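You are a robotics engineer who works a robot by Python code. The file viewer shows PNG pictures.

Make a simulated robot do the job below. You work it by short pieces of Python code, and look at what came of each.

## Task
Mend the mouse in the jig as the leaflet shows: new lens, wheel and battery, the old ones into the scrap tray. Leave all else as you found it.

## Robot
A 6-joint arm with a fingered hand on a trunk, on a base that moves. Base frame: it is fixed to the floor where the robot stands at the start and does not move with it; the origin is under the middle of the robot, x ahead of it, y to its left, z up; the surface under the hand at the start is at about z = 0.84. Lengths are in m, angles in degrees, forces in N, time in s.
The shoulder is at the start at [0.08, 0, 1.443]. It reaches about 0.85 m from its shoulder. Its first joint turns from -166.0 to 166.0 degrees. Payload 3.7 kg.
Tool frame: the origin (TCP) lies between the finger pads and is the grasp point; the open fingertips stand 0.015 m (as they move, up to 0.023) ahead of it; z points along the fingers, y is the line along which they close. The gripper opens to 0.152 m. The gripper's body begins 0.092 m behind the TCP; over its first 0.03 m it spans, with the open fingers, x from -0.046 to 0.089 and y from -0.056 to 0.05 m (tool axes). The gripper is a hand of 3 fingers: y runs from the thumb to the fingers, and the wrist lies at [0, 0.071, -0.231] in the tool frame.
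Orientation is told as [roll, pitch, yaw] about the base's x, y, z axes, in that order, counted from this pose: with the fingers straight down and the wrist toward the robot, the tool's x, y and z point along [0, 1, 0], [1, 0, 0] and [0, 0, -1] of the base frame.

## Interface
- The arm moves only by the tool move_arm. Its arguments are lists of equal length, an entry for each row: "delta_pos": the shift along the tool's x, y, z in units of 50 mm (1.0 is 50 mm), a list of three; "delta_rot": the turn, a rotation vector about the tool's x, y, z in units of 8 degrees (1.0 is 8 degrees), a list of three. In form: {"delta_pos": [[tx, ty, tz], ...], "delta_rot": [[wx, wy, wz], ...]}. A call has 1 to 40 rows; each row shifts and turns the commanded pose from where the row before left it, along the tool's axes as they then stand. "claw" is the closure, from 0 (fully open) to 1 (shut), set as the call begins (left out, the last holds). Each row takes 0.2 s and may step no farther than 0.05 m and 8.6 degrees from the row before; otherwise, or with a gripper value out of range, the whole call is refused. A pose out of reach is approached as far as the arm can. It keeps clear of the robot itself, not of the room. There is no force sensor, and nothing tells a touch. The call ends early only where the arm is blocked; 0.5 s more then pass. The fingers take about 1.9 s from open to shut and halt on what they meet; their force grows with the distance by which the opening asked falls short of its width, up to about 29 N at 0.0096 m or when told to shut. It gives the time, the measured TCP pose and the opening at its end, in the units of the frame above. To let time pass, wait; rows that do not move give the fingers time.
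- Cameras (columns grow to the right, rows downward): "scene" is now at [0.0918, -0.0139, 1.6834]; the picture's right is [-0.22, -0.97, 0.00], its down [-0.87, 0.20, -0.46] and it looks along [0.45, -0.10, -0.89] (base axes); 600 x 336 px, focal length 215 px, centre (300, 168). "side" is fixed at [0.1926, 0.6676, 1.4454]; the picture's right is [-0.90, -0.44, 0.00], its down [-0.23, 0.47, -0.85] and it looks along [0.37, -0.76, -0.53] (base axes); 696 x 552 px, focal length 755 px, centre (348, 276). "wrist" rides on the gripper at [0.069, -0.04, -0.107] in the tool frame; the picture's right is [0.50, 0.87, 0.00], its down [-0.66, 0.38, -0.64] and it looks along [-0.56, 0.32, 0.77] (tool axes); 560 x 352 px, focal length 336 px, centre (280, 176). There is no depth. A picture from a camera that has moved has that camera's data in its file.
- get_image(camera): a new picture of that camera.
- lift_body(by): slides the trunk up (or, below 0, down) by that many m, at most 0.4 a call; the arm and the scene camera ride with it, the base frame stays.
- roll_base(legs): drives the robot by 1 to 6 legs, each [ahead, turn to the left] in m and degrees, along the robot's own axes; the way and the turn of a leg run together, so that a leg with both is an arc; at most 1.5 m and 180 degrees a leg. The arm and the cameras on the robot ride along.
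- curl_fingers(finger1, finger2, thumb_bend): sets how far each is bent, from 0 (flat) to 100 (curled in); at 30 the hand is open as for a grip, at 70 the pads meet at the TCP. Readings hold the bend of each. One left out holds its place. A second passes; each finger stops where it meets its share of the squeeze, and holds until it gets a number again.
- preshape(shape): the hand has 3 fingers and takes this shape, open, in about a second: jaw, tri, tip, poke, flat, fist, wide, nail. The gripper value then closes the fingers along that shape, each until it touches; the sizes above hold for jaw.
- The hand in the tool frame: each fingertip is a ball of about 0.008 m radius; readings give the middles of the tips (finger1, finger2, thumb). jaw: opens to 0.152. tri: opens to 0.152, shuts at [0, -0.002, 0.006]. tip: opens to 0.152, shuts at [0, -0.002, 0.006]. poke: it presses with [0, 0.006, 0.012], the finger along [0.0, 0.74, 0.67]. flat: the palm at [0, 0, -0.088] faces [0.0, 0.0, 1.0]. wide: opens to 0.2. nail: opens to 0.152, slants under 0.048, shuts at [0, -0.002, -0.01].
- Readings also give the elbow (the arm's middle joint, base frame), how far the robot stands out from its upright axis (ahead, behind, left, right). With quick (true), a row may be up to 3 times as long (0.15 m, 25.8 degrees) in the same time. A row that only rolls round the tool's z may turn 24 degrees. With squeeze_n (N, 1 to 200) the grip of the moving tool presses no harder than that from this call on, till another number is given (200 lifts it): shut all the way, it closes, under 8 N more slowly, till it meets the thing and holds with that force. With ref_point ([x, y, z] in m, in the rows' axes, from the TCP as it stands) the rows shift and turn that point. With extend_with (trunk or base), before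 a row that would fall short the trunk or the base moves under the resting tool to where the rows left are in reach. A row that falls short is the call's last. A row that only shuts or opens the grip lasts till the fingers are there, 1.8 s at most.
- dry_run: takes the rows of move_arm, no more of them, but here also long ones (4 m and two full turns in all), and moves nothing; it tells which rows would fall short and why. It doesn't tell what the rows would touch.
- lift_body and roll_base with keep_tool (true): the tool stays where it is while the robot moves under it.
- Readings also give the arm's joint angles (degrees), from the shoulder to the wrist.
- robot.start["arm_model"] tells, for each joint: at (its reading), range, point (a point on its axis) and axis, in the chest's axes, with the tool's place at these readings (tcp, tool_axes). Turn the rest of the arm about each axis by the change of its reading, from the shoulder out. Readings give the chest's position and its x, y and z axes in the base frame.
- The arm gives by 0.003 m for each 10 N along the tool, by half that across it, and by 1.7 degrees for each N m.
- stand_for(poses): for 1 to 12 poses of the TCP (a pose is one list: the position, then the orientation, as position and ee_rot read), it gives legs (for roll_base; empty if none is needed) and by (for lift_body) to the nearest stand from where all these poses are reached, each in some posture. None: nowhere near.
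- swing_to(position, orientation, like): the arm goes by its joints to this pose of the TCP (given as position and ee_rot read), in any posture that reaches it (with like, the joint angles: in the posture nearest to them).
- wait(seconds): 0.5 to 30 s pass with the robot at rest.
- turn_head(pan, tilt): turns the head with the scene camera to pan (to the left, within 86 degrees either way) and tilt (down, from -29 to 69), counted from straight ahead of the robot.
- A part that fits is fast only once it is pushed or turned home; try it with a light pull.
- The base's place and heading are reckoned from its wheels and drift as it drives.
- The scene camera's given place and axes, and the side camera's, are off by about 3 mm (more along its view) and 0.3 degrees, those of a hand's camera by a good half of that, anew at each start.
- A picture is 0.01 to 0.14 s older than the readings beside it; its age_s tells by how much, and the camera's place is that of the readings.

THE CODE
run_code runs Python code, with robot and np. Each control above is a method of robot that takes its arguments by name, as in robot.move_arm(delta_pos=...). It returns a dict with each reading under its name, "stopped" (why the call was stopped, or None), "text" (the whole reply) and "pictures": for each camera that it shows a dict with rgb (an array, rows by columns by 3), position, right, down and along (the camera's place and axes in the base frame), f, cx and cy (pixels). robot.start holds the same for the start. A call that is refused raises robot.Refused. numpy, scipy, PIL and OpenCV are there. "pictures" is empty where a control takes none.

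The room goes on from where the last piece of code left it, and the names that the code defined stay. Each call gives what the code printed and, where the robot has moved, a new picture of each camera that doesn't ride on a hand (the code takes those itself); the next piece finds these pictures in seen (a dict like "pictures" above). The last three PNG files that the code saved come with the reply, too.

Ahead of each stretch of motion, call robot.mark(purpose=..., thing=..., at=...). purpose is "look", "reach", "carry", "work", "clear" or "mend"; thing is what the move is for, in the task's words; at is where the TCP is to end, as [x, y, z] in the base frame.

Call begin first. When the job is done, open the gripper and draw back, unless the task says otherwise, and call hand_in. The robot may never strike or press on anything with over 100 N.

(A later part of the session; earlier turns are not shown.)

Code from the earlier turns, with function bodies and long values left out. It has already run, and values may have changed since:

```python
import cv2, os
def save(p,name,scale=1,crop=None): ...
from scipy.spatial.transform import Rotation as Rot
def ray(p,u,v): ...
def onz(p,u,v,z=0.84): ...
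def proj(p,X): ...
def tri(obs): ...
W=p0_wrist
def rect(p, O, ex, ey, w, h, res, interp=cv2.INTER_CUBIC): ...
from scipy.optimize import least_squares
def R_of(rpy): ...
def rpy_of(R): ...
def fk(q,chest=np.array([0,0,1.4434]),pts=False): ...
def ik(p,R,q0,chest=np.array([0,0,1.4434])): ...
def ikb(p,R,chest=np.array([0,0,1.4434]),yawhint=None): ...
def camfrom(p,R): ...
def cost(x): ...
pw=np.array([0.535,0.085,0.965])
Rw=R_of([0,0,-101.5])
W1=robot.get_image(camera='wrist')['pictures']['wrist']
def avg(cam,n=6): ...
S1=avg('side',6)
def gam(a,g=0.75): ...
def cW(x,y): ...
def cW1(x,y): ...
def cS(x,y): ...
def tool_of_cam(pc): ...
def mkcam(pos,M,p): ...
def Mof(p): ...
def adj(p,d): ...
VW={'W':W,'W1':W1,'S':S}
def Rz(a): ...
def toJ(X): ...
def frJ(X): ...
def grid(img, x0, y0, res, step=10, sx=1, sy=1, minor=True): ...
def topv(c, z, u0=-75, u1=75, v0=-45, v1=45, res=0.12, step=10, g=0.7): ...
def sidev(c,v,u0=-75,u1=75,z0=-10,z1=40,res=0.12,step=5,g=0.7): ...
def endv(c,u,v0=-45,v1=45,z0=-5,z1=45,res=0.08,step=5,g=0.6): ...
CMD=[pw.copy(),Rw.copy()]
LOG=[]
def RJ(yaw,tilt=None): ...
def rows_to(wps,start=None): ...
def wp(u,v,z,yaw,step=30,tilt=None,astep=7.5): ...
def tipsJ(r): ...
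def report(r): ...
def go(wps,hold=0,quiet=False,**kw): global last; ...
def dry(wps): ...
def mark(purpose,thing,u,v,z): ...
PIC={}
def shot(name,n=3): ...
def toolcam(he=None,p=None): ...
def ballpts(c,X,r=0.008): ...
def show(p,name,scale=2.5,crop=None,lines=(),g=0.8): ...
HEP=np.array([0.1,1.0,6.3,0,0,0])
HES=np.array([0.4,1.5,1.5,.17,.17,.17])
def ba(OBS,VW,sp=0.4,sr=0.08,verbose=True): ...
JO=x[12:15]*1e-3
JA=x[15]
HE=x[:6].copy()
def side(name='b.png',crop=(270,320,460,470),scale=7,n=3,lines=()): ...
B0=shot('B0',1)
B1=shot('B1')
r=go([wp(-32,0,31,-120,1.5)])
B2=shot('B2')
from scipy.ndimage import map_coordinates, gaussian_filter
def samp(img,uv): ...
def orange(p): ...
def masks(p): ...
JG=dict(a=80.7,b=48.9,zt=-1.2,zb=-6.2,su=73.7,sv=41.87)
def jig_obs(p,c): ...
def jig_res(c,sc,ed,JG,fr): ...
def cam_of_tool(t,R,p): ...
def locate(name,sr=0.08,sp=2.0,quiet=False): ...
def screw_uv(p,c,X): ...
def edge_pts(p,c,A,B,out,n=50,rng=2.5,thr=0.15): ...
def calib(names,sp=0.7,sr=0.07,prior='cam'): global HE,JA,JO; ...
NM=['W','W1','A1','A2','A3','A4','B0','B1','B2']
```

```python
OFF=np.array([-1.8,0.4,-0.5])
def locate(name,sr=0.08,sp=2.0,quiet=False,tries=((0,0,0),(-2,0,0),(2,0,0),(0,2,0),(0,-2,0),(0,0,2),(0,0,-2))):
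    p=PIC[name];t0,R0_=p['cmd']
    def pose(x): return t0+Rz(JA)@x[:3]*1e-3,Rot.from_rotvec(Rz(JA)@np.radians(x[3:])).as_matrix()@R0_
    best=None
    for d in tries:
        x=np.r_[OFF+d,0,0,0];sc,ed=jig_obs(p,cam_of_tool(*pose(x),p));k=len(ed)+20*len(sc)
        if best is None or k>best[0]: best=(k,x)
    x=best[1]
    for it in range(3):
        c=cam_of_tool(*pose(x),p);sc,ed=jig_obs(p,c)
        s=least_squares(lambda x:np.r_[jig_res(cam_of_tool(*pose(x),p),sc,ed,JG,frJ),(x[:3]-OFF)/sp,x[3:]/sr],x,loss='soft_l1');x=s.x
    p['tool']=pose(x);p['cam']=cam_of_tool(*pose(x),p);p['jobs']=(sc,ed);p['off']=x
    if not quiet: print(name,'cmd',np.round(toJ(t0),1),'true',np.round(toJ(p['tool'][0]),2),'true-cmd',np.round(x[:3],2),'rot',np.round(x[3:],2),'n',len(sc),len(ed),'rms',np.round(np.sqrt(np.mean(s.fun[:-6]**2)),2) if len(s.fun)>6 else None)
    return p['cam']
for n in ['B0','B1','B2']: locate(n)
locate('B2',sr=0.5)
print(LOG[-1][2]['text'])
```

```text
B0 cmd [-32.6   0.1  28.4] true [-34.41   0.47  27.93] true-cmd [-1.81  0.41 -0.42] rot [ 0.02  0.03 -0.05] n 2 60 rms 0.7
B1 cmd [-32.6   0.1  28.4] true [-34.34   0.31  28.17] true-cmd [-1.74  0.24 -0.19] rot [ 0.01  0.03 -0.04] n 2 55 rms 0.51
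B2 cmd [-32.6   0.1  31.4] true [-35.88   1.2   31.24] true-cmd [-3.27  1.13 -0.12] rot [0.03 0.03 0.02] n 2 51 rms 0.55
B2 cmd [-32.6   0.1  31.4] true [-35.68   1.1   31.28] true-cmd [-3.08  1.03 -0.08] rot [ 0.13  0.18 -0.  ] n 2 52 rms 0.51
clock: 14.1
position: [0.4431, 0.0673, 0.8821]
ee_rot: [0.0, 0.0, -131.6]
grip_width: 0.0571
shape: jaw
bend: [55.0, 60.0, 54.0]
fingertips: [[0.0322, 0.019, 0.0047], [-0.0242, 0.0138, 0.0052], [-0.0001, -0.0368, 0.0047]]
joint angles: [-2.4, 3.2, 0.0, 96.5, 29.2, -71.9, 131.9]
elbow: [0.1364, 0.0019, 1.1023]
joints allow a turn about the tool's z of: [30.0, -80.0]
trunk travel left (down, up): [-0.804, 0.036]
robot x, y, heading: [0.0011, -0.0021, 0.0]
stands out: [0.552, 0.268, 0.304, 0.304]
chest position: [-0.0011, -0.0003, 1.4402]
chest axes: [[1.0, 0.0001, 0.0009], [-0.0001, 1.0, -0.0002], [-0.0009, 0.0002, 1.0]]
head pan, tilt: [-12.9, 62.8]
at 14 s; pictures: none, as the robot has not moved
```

```python
def cur():
    return toJ(CMD[0])
def rel(du=0,dv=0,dz=0,step=2): return (CMD[0]+Rz(JA)@np.array([du,dv,dz])*1e-3,CMD[1].copy(),step)
def tipsT_(name):
    t,R=PIC[name]['tool'];return np.round(toJ(t+np.array(PIC[name]['read']['fingertips'])@R.T),1)
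def look(name,n=2,**k):
    p=avg('wrist',n);p['cmd']=(CMD[0].copy(),CMD[1].copy());p['read']=LOG[-1][2];PIC[name]=p;VW[name]=p
    locate(name,**k);print(tipsT_(name).tolist());return p
r=go([rel(0,0,2.5,1.25)])
B3=look('B3',sr=0.2)
save(np.concatenate([show(B2,None,3,(50,0,520,240)),show(B3,None,3,(50,0,520,240))]),'a.png')
SB=side('c.png')
```

```text
t 14.9 stop None | cmdJ [-32.6   0.1  33.9] measJ [-35.2   0.1  33.8] rot err [0.  0.1 0.1] 
  grip 0.0568 jaw bend [55.0, 61.0, 54.0] tip r [37.4 26.4 36.8] tip z [4.7 5.2 4.7] 
  q [-2.5, 3.2, 0.0, 97.0, 29.1, -72.3, 132.2] chest [-0.0008, -0.0004, 1.4402]
B3 cmd [-32.6   0.1  33.9] true [-36.26   1.33  33.19] true-cmd [-3.65  1.27 -0.66] rot [0.06 0.13 0.04] n 2 51 rms 0.58
[[-17.8, -31.2, 28.4], [-62.7, 1.8, 28.1], [-18.0, 33.3, 28.5]]
at 15 s; pictures: scene, side, a.png, c.png
```

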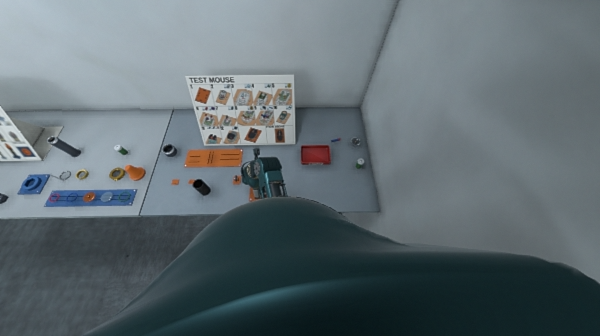

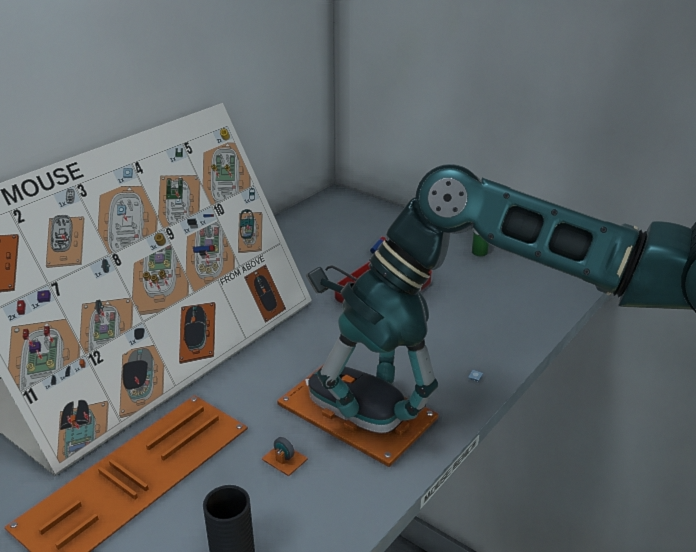

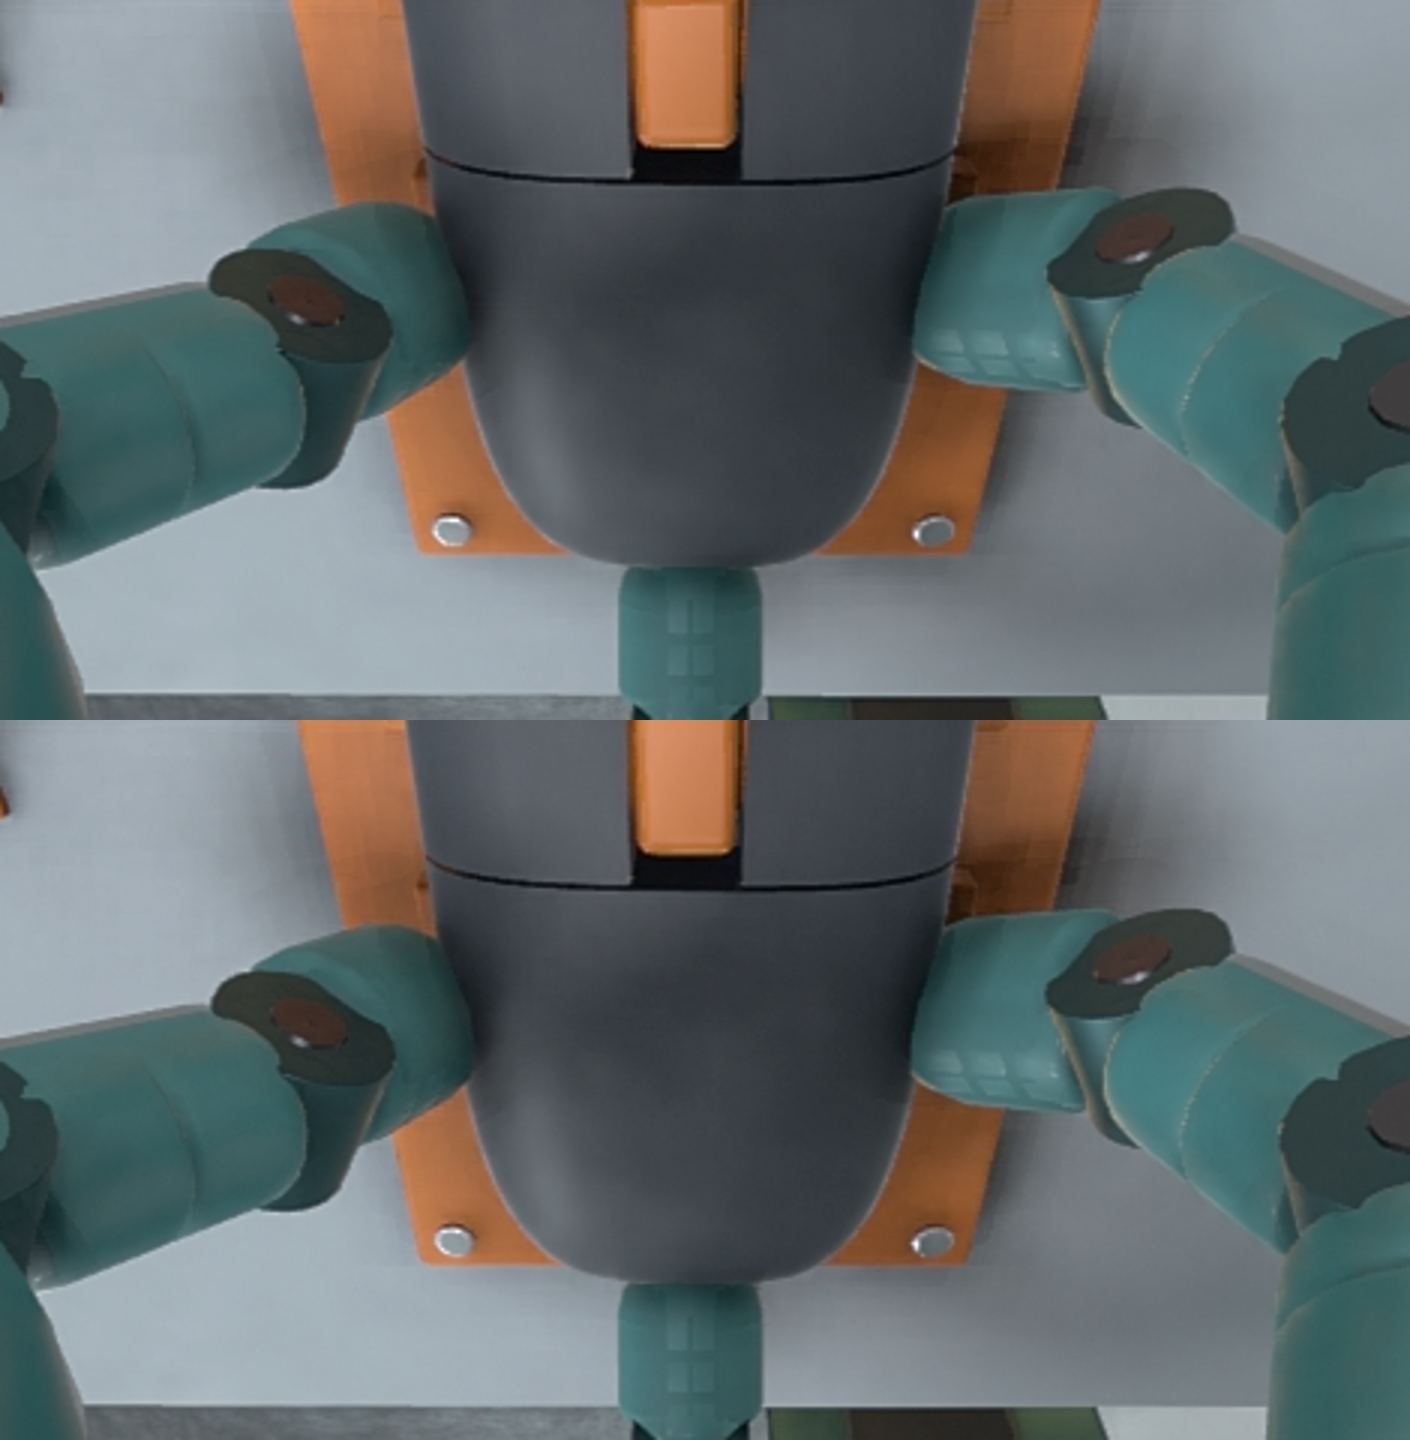

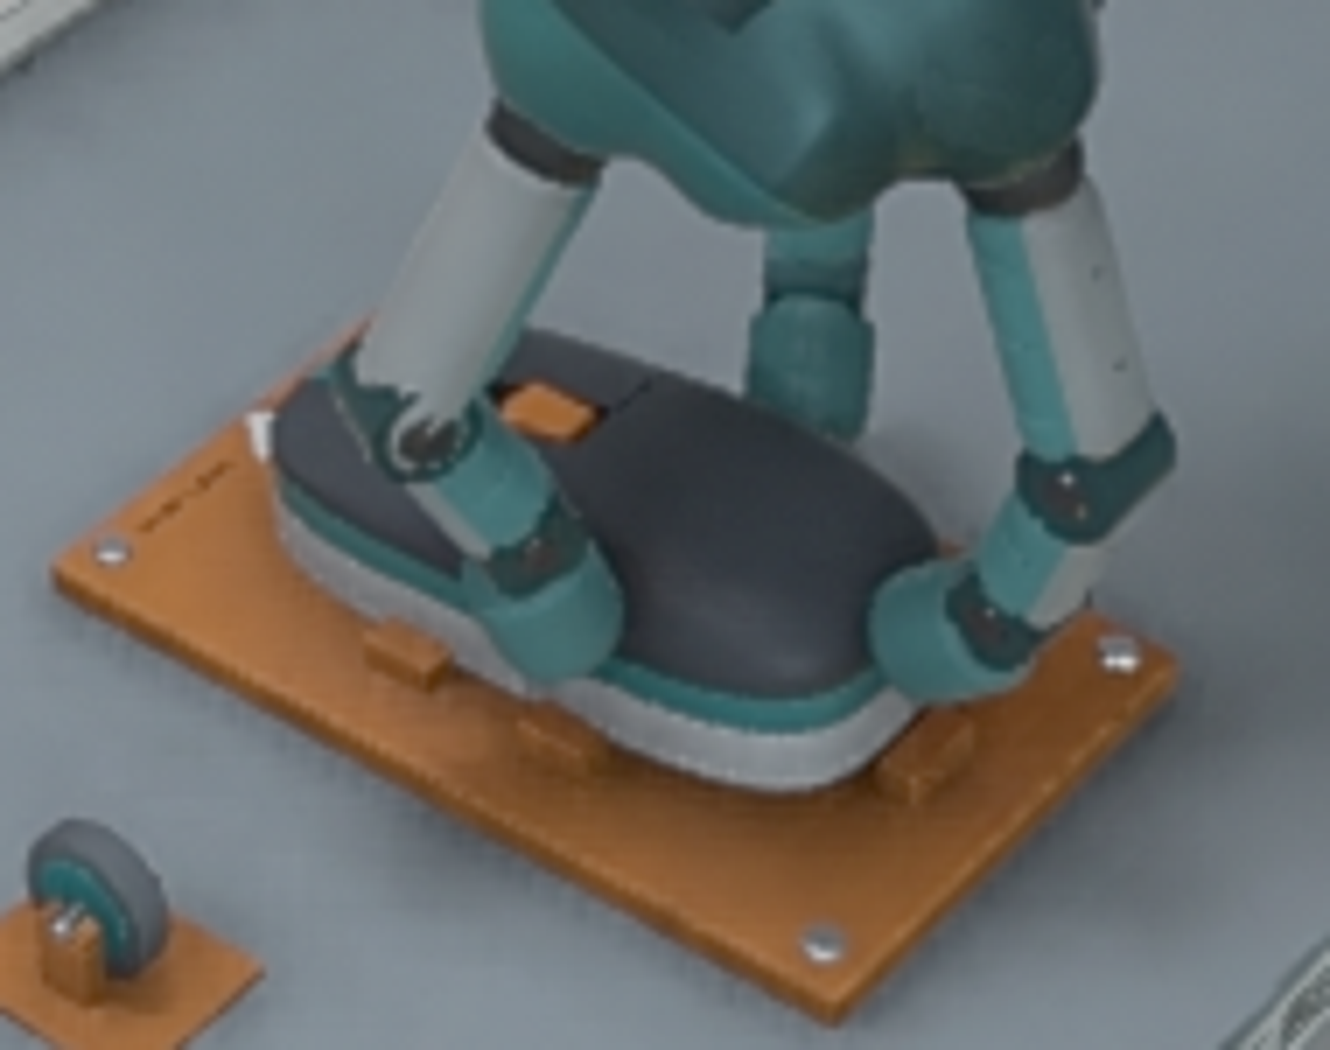

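```python
mark('mend','mouse in the jig',-32.6,0,26)
r=go([rel(0,0,-7.9,1.6)],hold=1)
B4=look('B4',sr=0.2)
save(np.concatenate([show(B1,None,3,(50,0,520,240)),show(B4,None,3,(50,0,520,240))]),'a.png')
SB=side('c.png')
```

```text
t 16.5 stop None | cmdJ [-32.6   0.1  26. ] measJ [-35.3   0.2  30.4] rot err [ 0.3  0.1 -0. ] 
  grip 0.0561 jaw bend [55.0, 63.0, 54.0] tip r [37.4 23.8 35.9] tip z [4.7 3.5 4.8] 
  q [-2.4, 3.0, 0.0, 96.2, 29.5, -71.5, 131.8] chest [-0.0026, 0.0002, 1.4407]
B4 cmd [-32.6   0.1  26. ] true [-34.4    1.48  29.71] true-cmd [-1.8   1.41  3.75] rot [ 0.01  0.14 -0.15] n 0 35 rms 0.5
[[-16.1, -31.1, 25.0], [-58.2, 1.7, 26.3], [-16.4, 32.5, 24.9]]
at 16 s; pictures: scene, side, a.png, c.png
```

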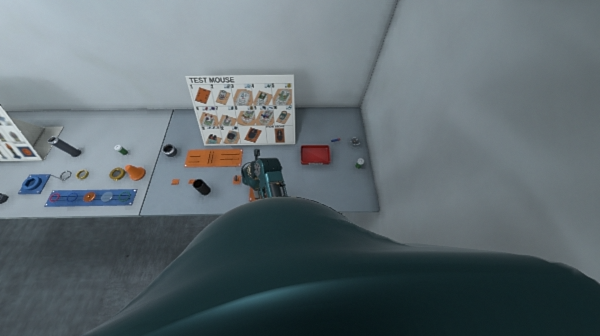

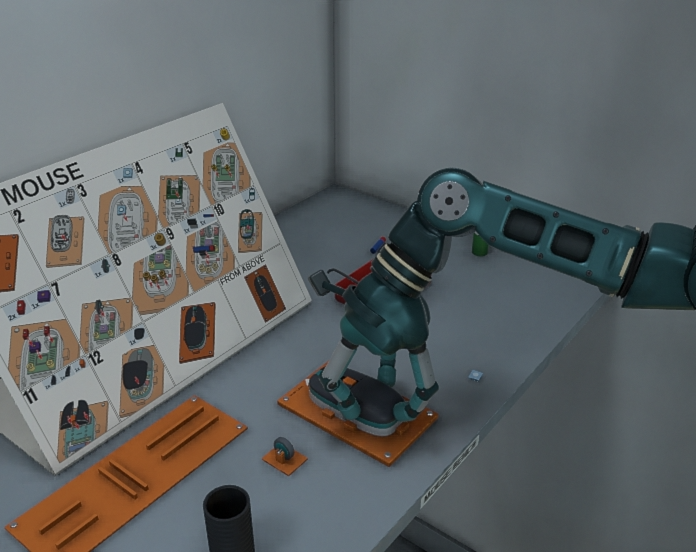

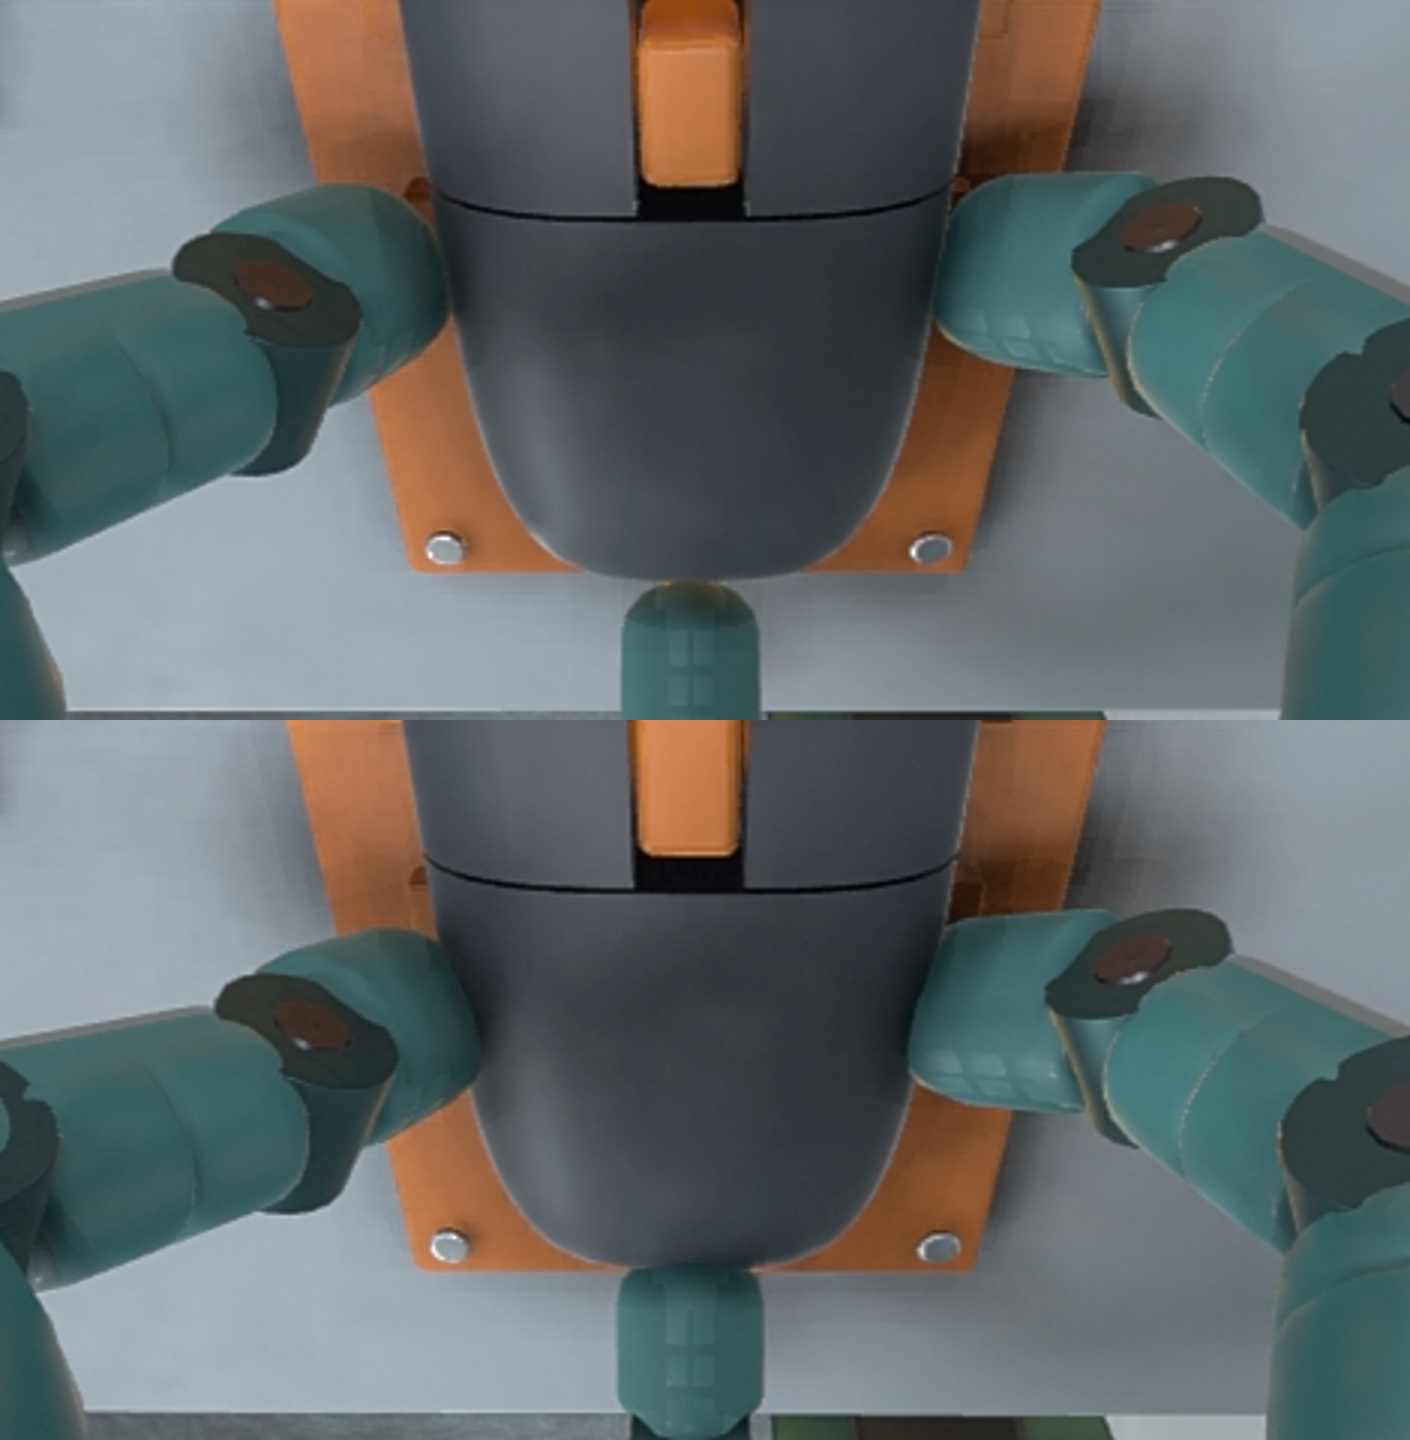

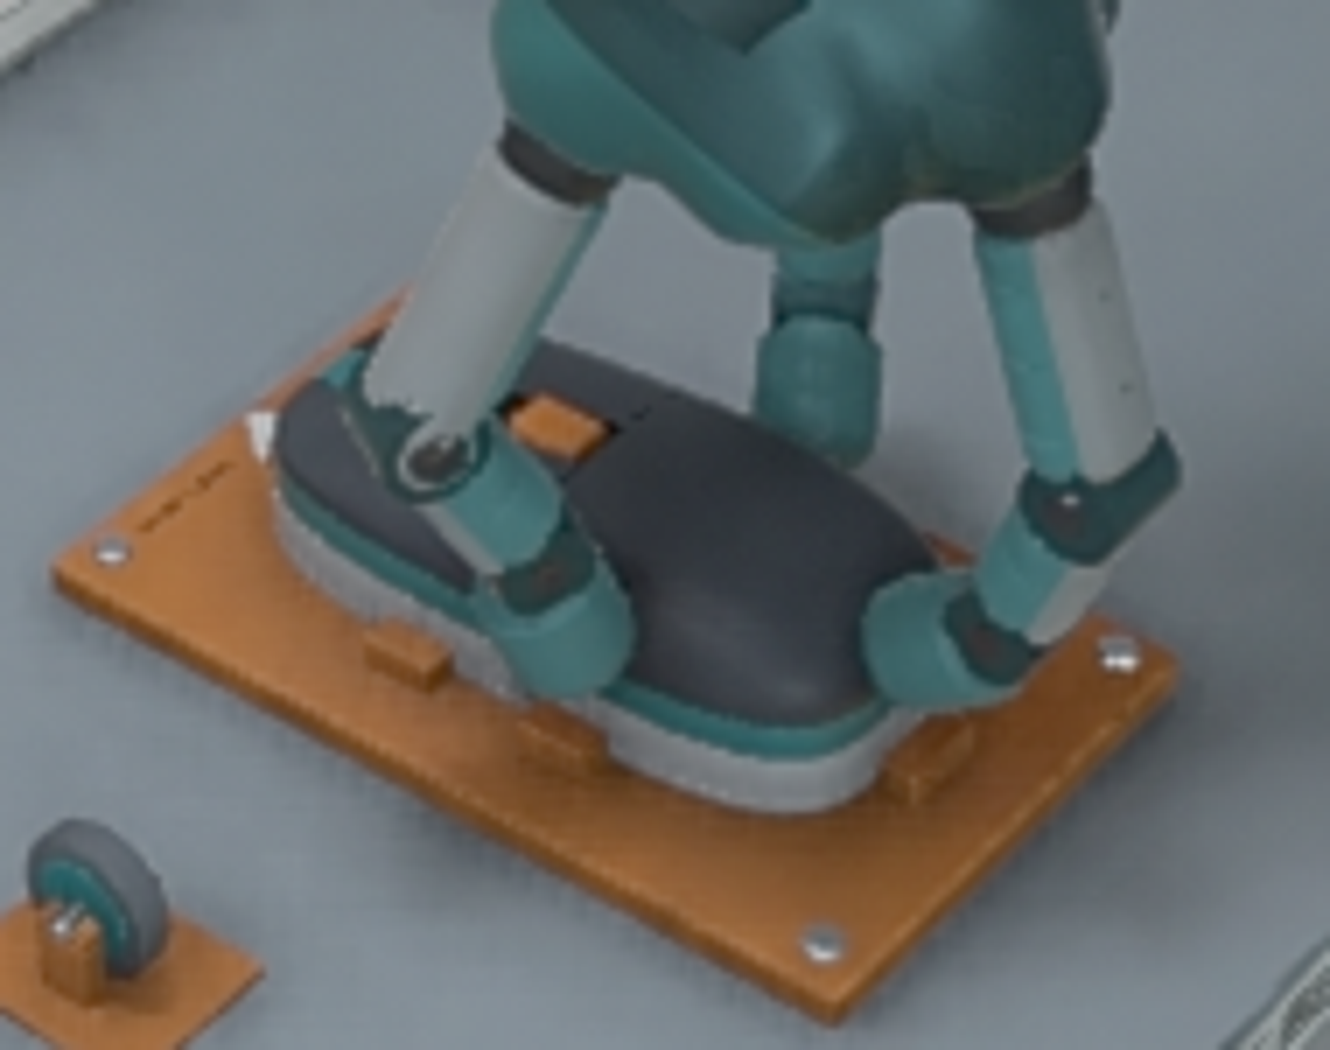

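```python
pB0=B0['cmd']
r=go([rel(0,0,0),rel(0,0,0),rel(0,0,0),(pB0[0],pB0[1],1.3)],claw=0.45,hold=2)
B5=look('B5')
def diffim(a,b,crop,scale=3):
    A=cv2.cvtColor(show(a,None,scale,crop),cv2.COLOR_RGB2GRAY).astype(float);B=cv2.cvtColor(show(b,None,scale,crop),cv2.COLOR_RGB2GRAY).astype(float)
    B*=A.mean()/B.mean()
    return np.clip(np.stack([A,B,B],-1),0,255).astype(np.uint8)
save(diffim(B0,B5,(150,0,410,210),5),'a.png')
SB=side('c.png')
save(diffim(S1,SB,(270,345,450,470),7),'b.png')
```

```text
t 19.2 stop None | cmdJ [-32.6   0.1  28.4] measJ [-33.4  -0.   28.8] rot err [ 0.1  0.  -0. ] 
  grip 0.0848 jaw bend [48.0, 48.0, 47.0] tip r [50.2 50.8 51.1] tip z [5.5 6.1 5.5] 
  q [-2.5, 3.2, 0.0, 95.8, 29.2, -71.2, 131.6] chest [-0.001, 0.0001, 1.4416]
B5 cmd [-32.6   0.1  28.4] true [-34.45   1.18  27.92] true-cmd [-1.85  1.12 -0.44] rot [ 0.01  0.03 -0.02] n 2 63 rms 0.69
[[-9.1, -42.1, 22.4], [-85.3, 1.3, 21.8], [-8.9, 45.4, 22.4]]
at 19 s; pictures: scene, side, a.png, c.png, b.png
```

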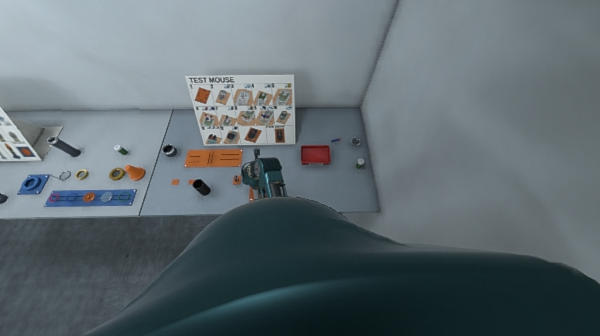

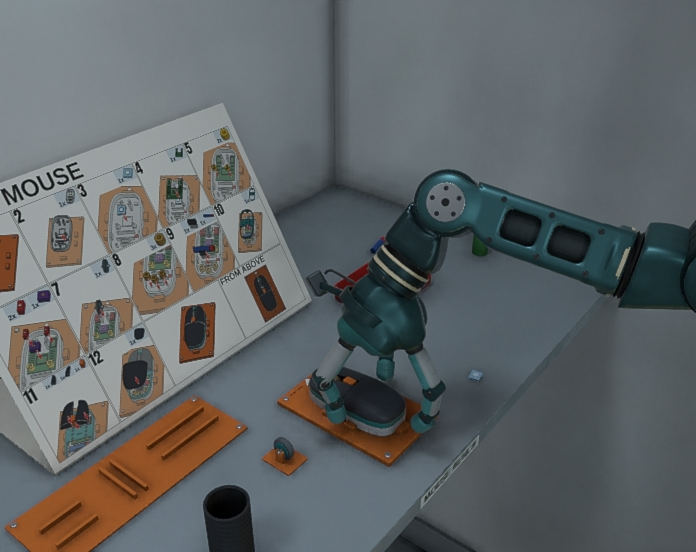

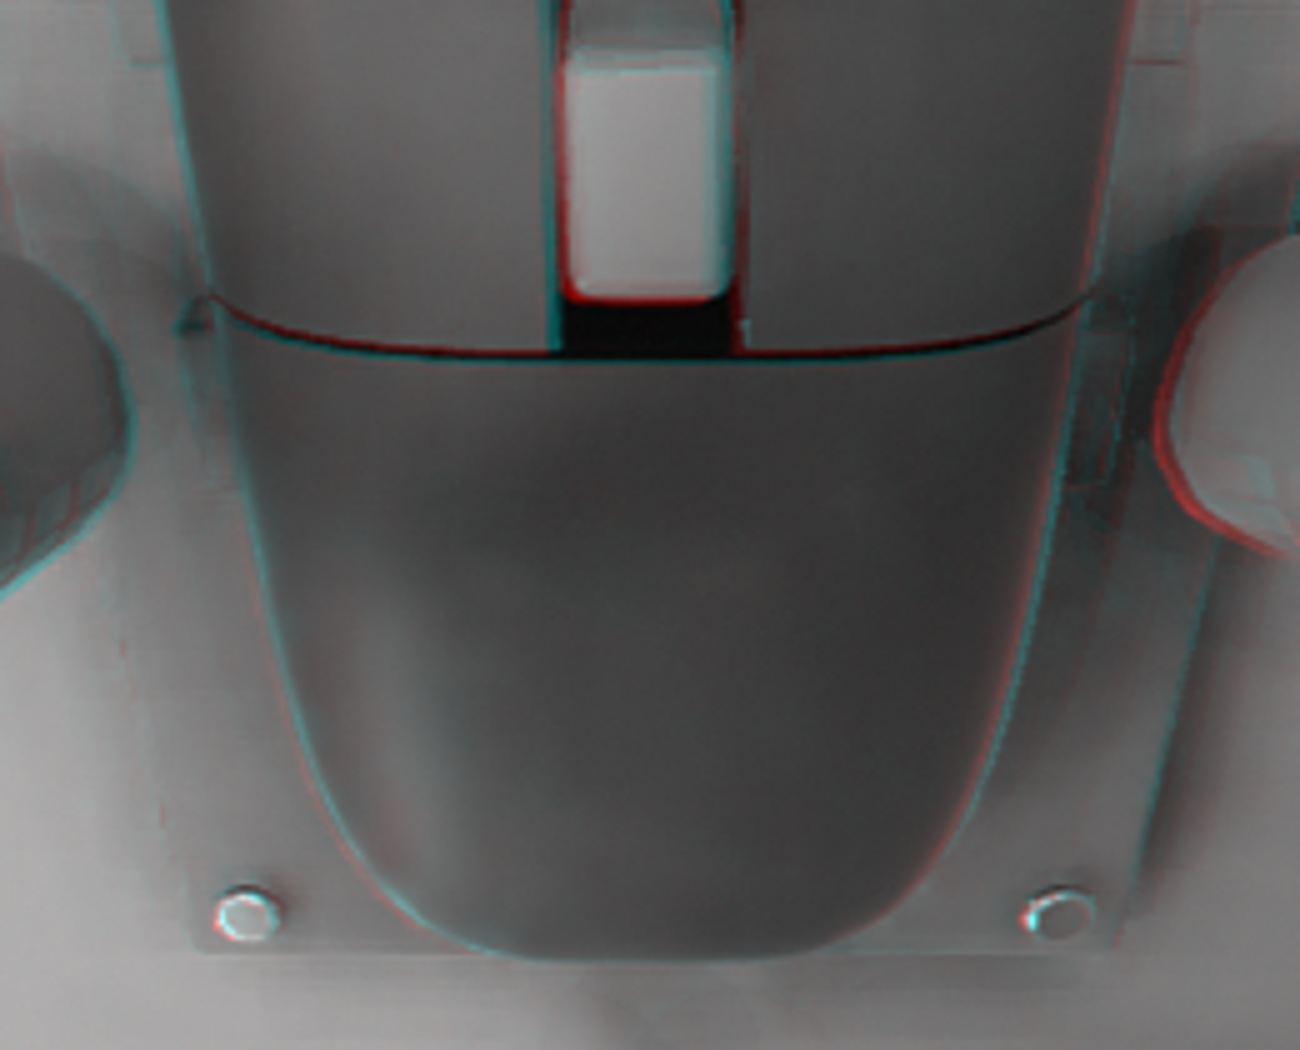

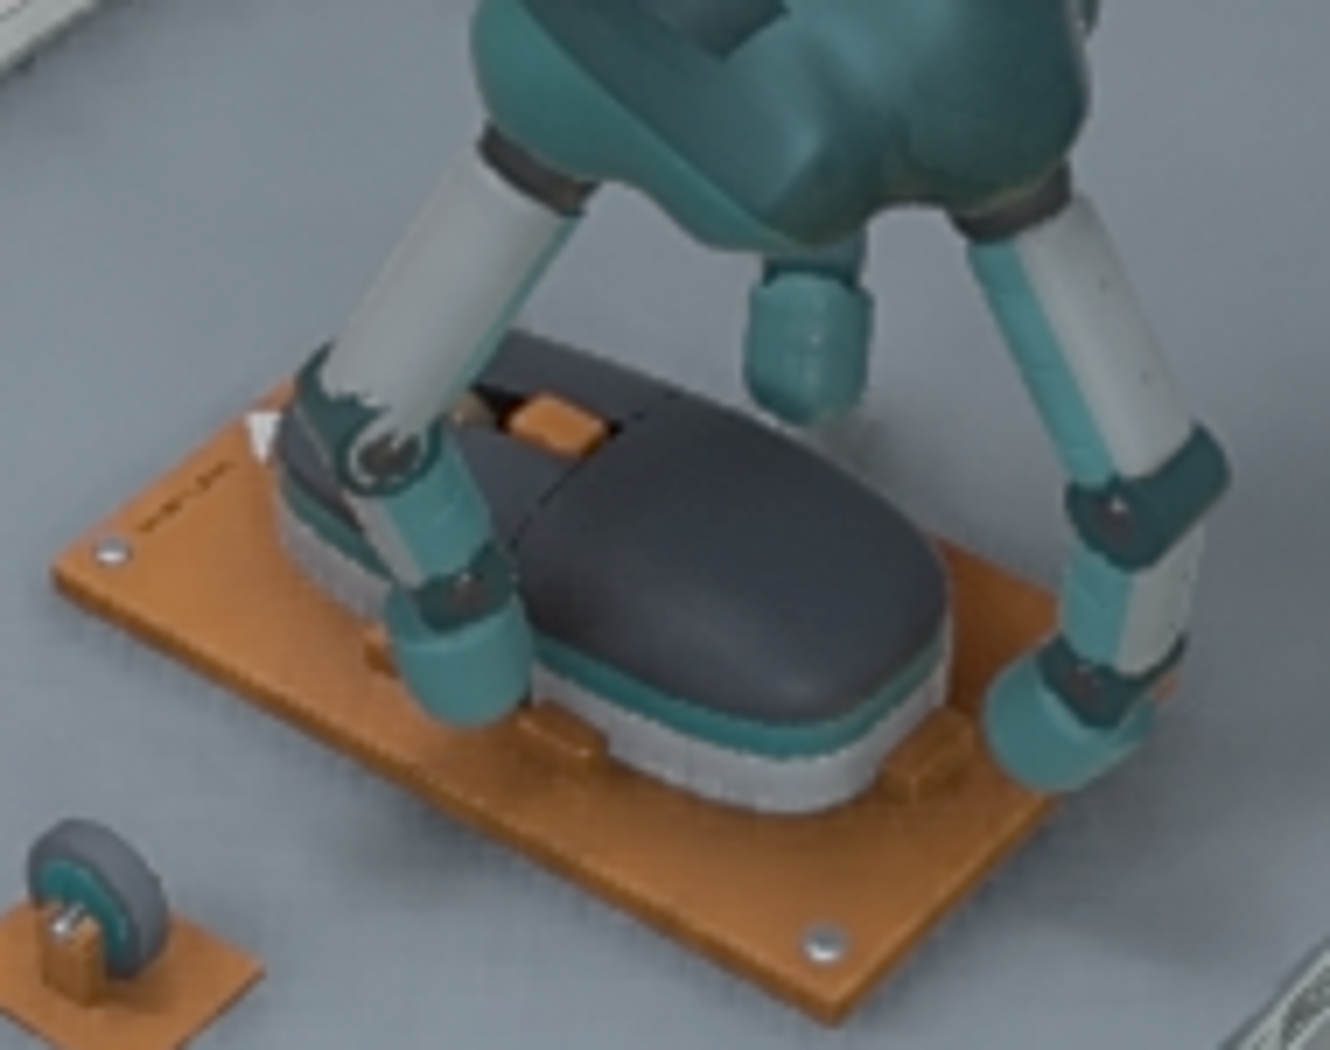

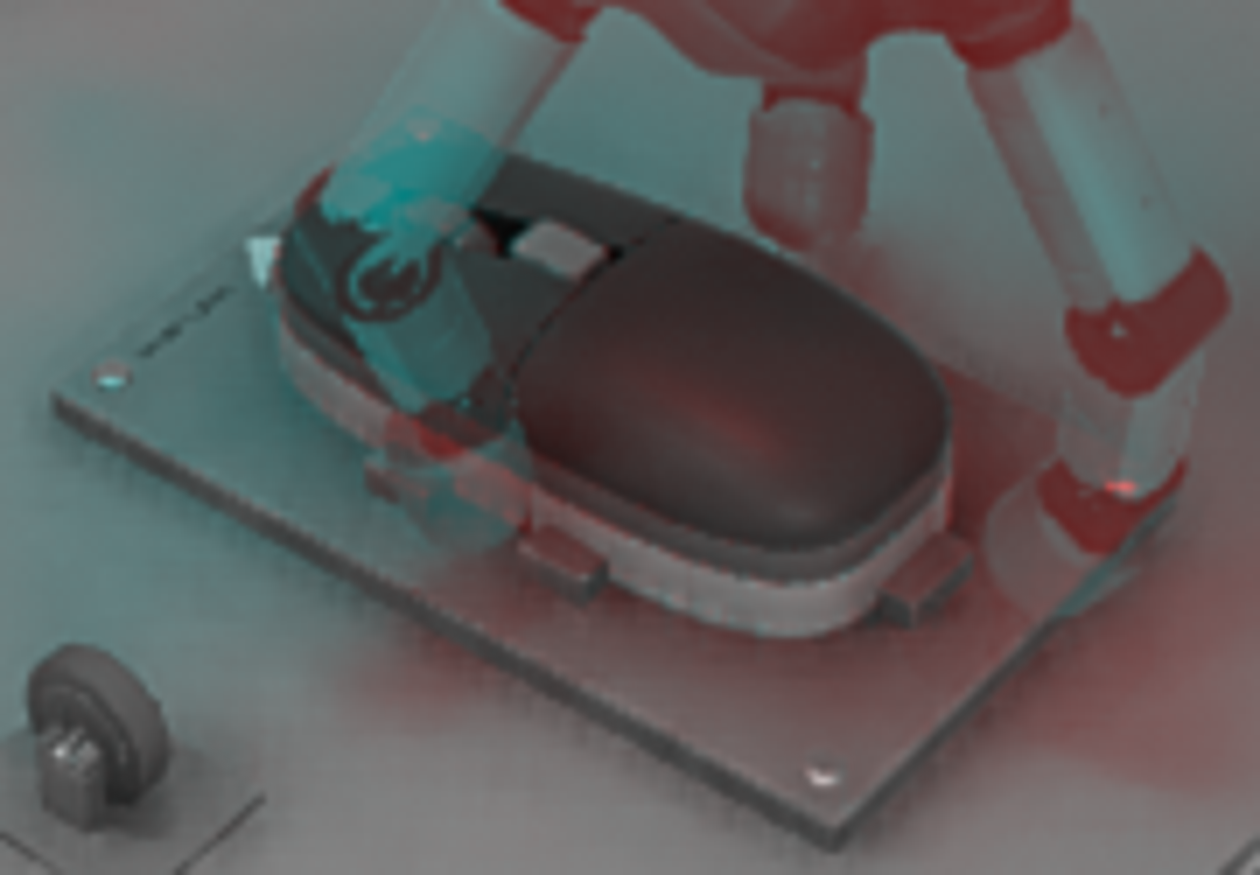

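```python
def curl(**k):
    global last
    r=robot.curl_fingers(**k);last=r;LOG.append((CMD[0].copy(),CMD[1].copy(),{a:v for a,v in r.items() if a!='pictures'}));report(r);return r
mark('reach','mouse cover',-32.6,-0.8,29.5)
r=go([rel(0,-0.9,1.0,2)],quiet=True)
r=curl(finger1=54.3,thumb_bend=54.3,finger2=57.5)
C0=look('C0')
save(np.concatenate([show(B5,None,3,(50,0,520,240)),show(C0,None,3,(50,0,520,240))]),'a.png')
SC0=side('c.png')
```

```text
t 20.9 stop None | cmdJ [-32.6  -0.8  29.4] measJ [-32.7  -0.4  30.4] rot err [ 0.2 -0.1 -0. ] 
  grip 0.0527 fingers bend [53.0, 57.0, 55.0] tip r [39.2 34.  38.9] tip z [6.8 6.4 7.5] 
  q [-2.3, 3.2, 0.0, 96.2, 29.2, -71.5, 131.6] chest [-0.0012, 0.0001, 1.4416]
C0 cmd [-32.6  -0.8  29.4] true [-33.84   0.58  30.05] true-cmd [-1.23  1.41  0.7 ] rot [ 0.03  0.01 -0.04] n 2 55 rms 0.5
[[-14.7, -33.7, 23.2], [-67.8, 0.5, 23.7], [-14.6, 34.4, 22.6]]
at 21 s; pictures: scene, side, a.png, c.png
```

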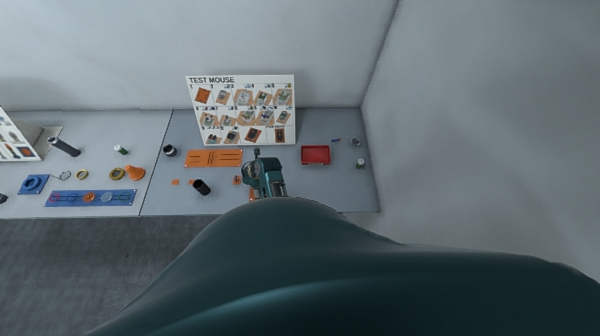

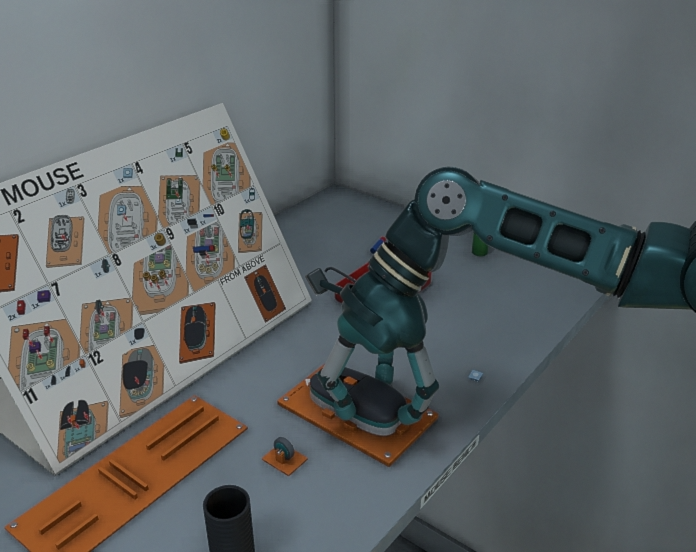

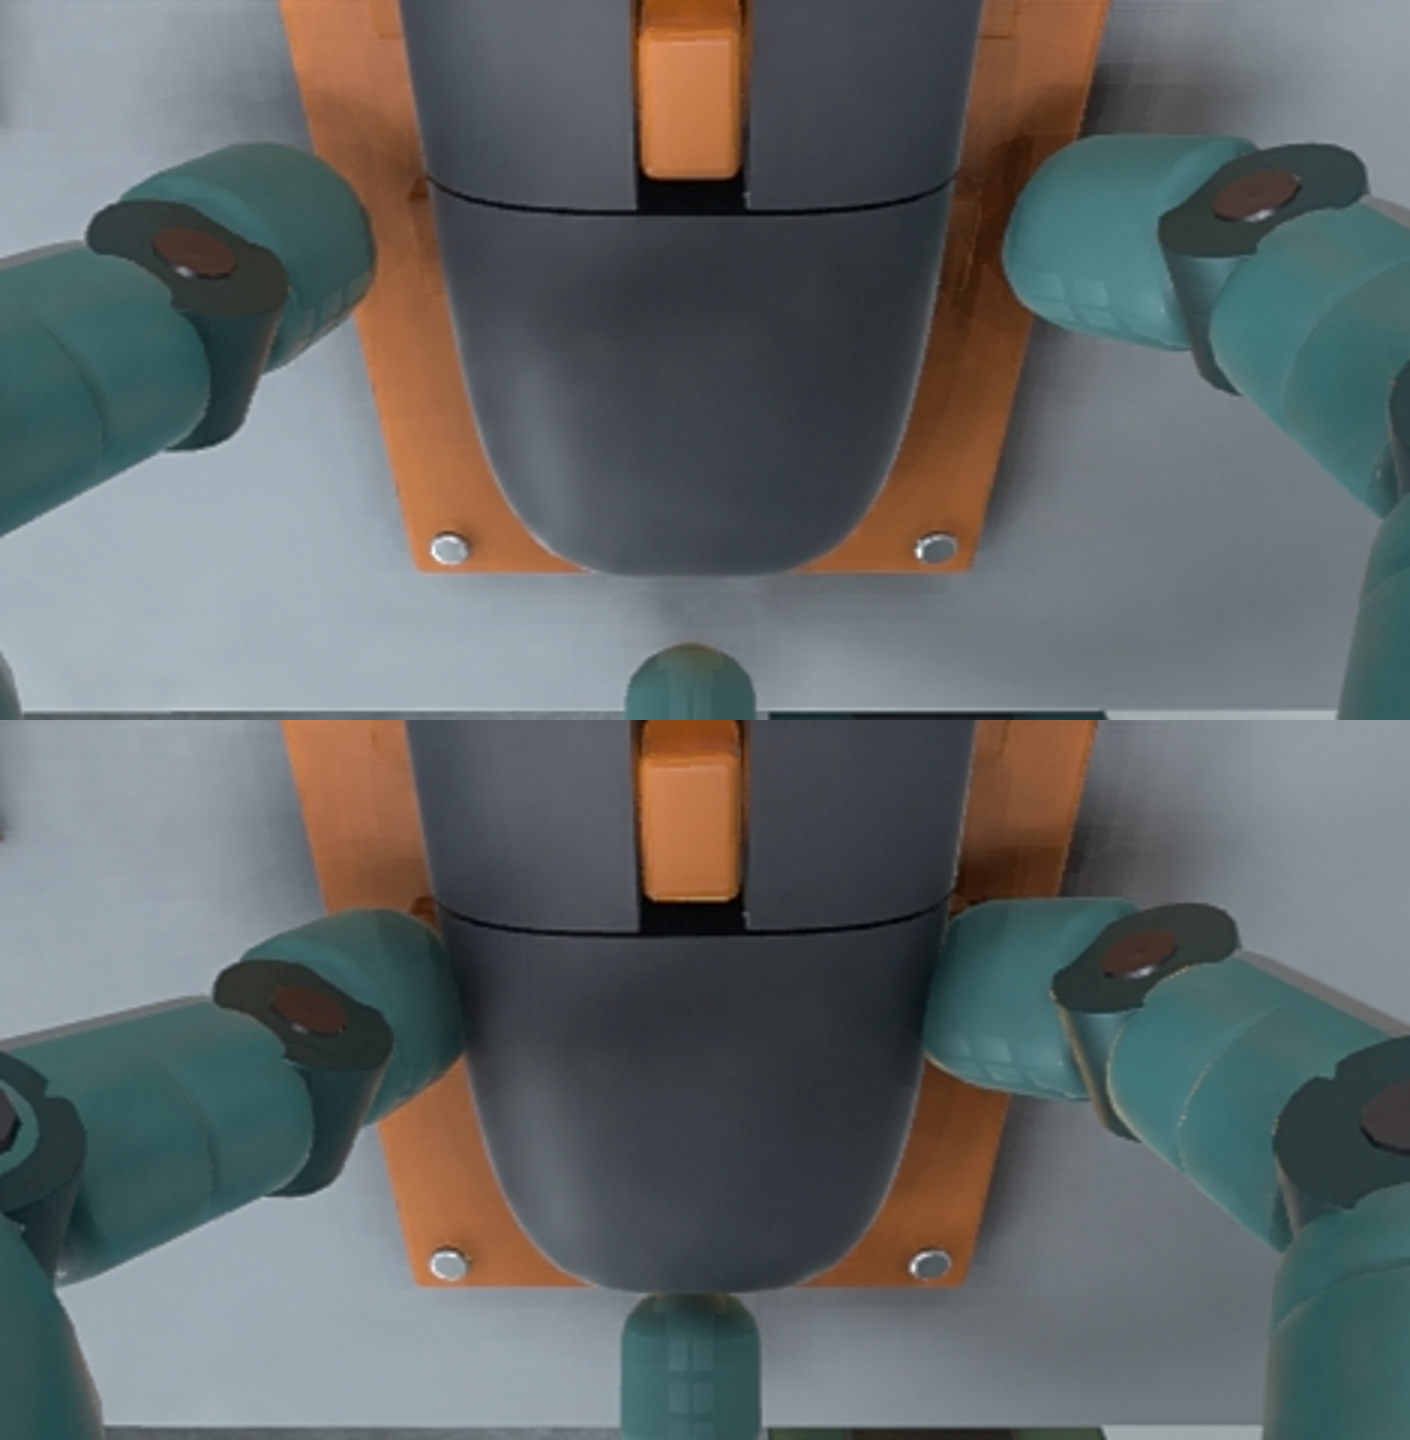

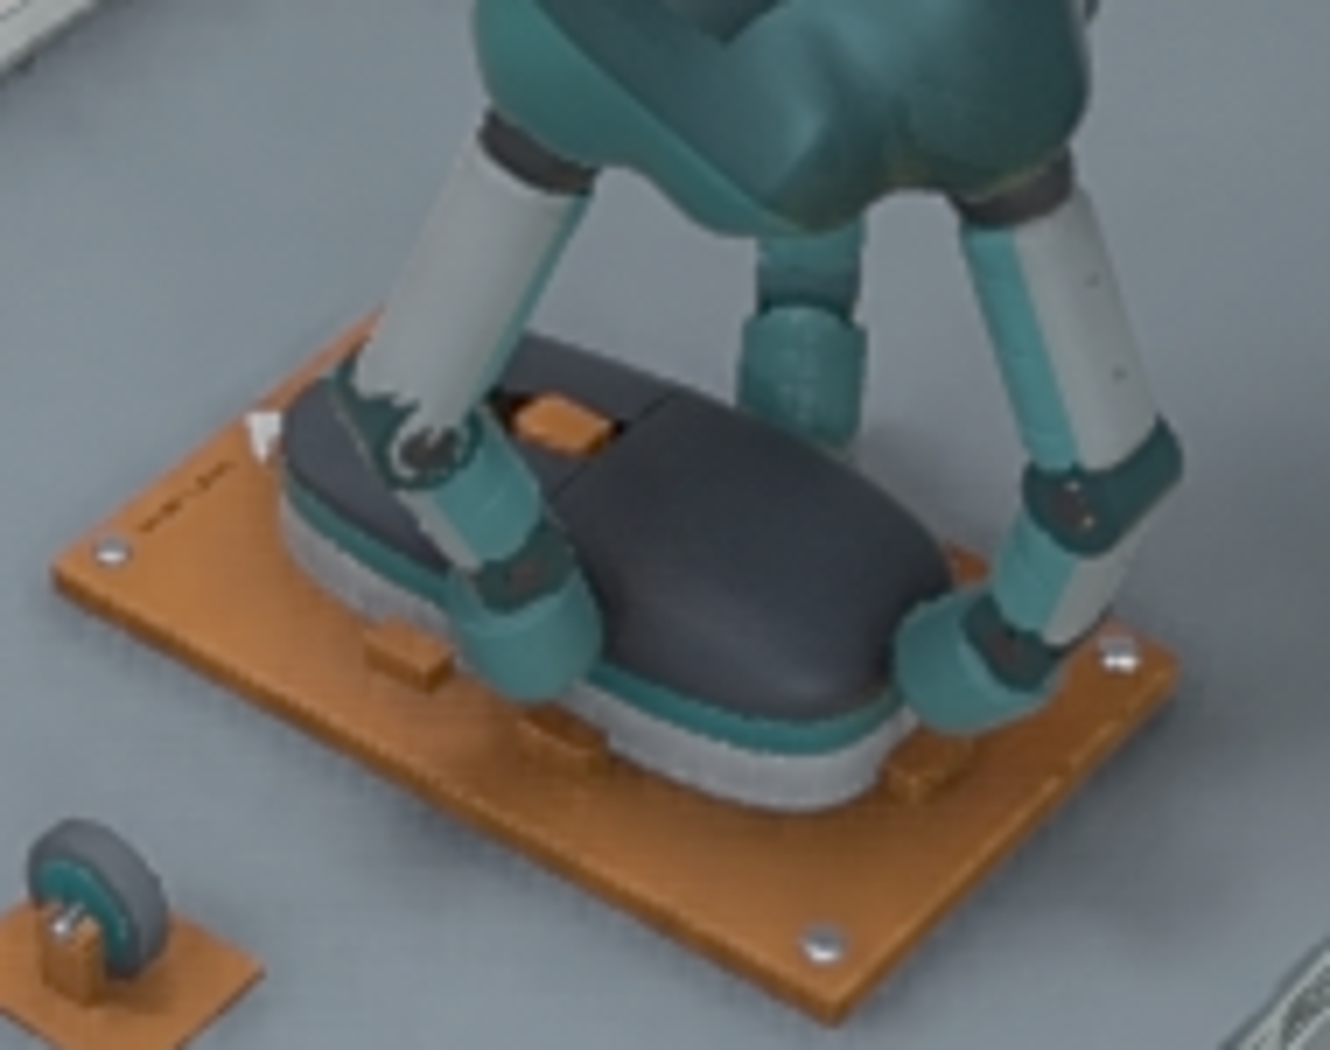

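```python
mark('work','mouse cover',-32.6,-0.8,33)
r=go([rel(0,0,3.5,1.2)])
C1=look('C1')
save(np.concatenate([show(C0,None,3,(50,0,520,240)),show(C1,None,3,(50,0,520,240))]),'a.png')
SC1=side('c.png')
save(diffim(SC0,SC1,(270,345,450,470),7),'b.png')
```

```text
t 21.8 stop None | cmdJ [-32.6  -0.8  32.9] measJ [-33.9  -1.3  32.6] rot err [ 0.1  0.1 -0. ] 
  grip 0.053 fingers bend [54.0, 57.0, 54.0] tip r [39.2 34.  38.9] tip z [6.8 6.4 7.5] 
  q [-2.3, 3.2, 0.0, 96.6, 29.2, -72.2, 131.8] chest [-0.0007, 0.0001, 1.4415]
C1 cmd [-32.6  -0.8  32.9] true [-34.72  -0.01  31.54] true-cmd [-2.12  0.82 -1.32] rot [-0.    0.04 -0.02] n 2 54 rms 0.57
[[-15.6, -34.3, 24.7], [-68.7, -0.1, 25.2], [-15.5, 33.8, 24.0]]
at 22 s; pictures: scene, side, a.png, c.png, b.png
```

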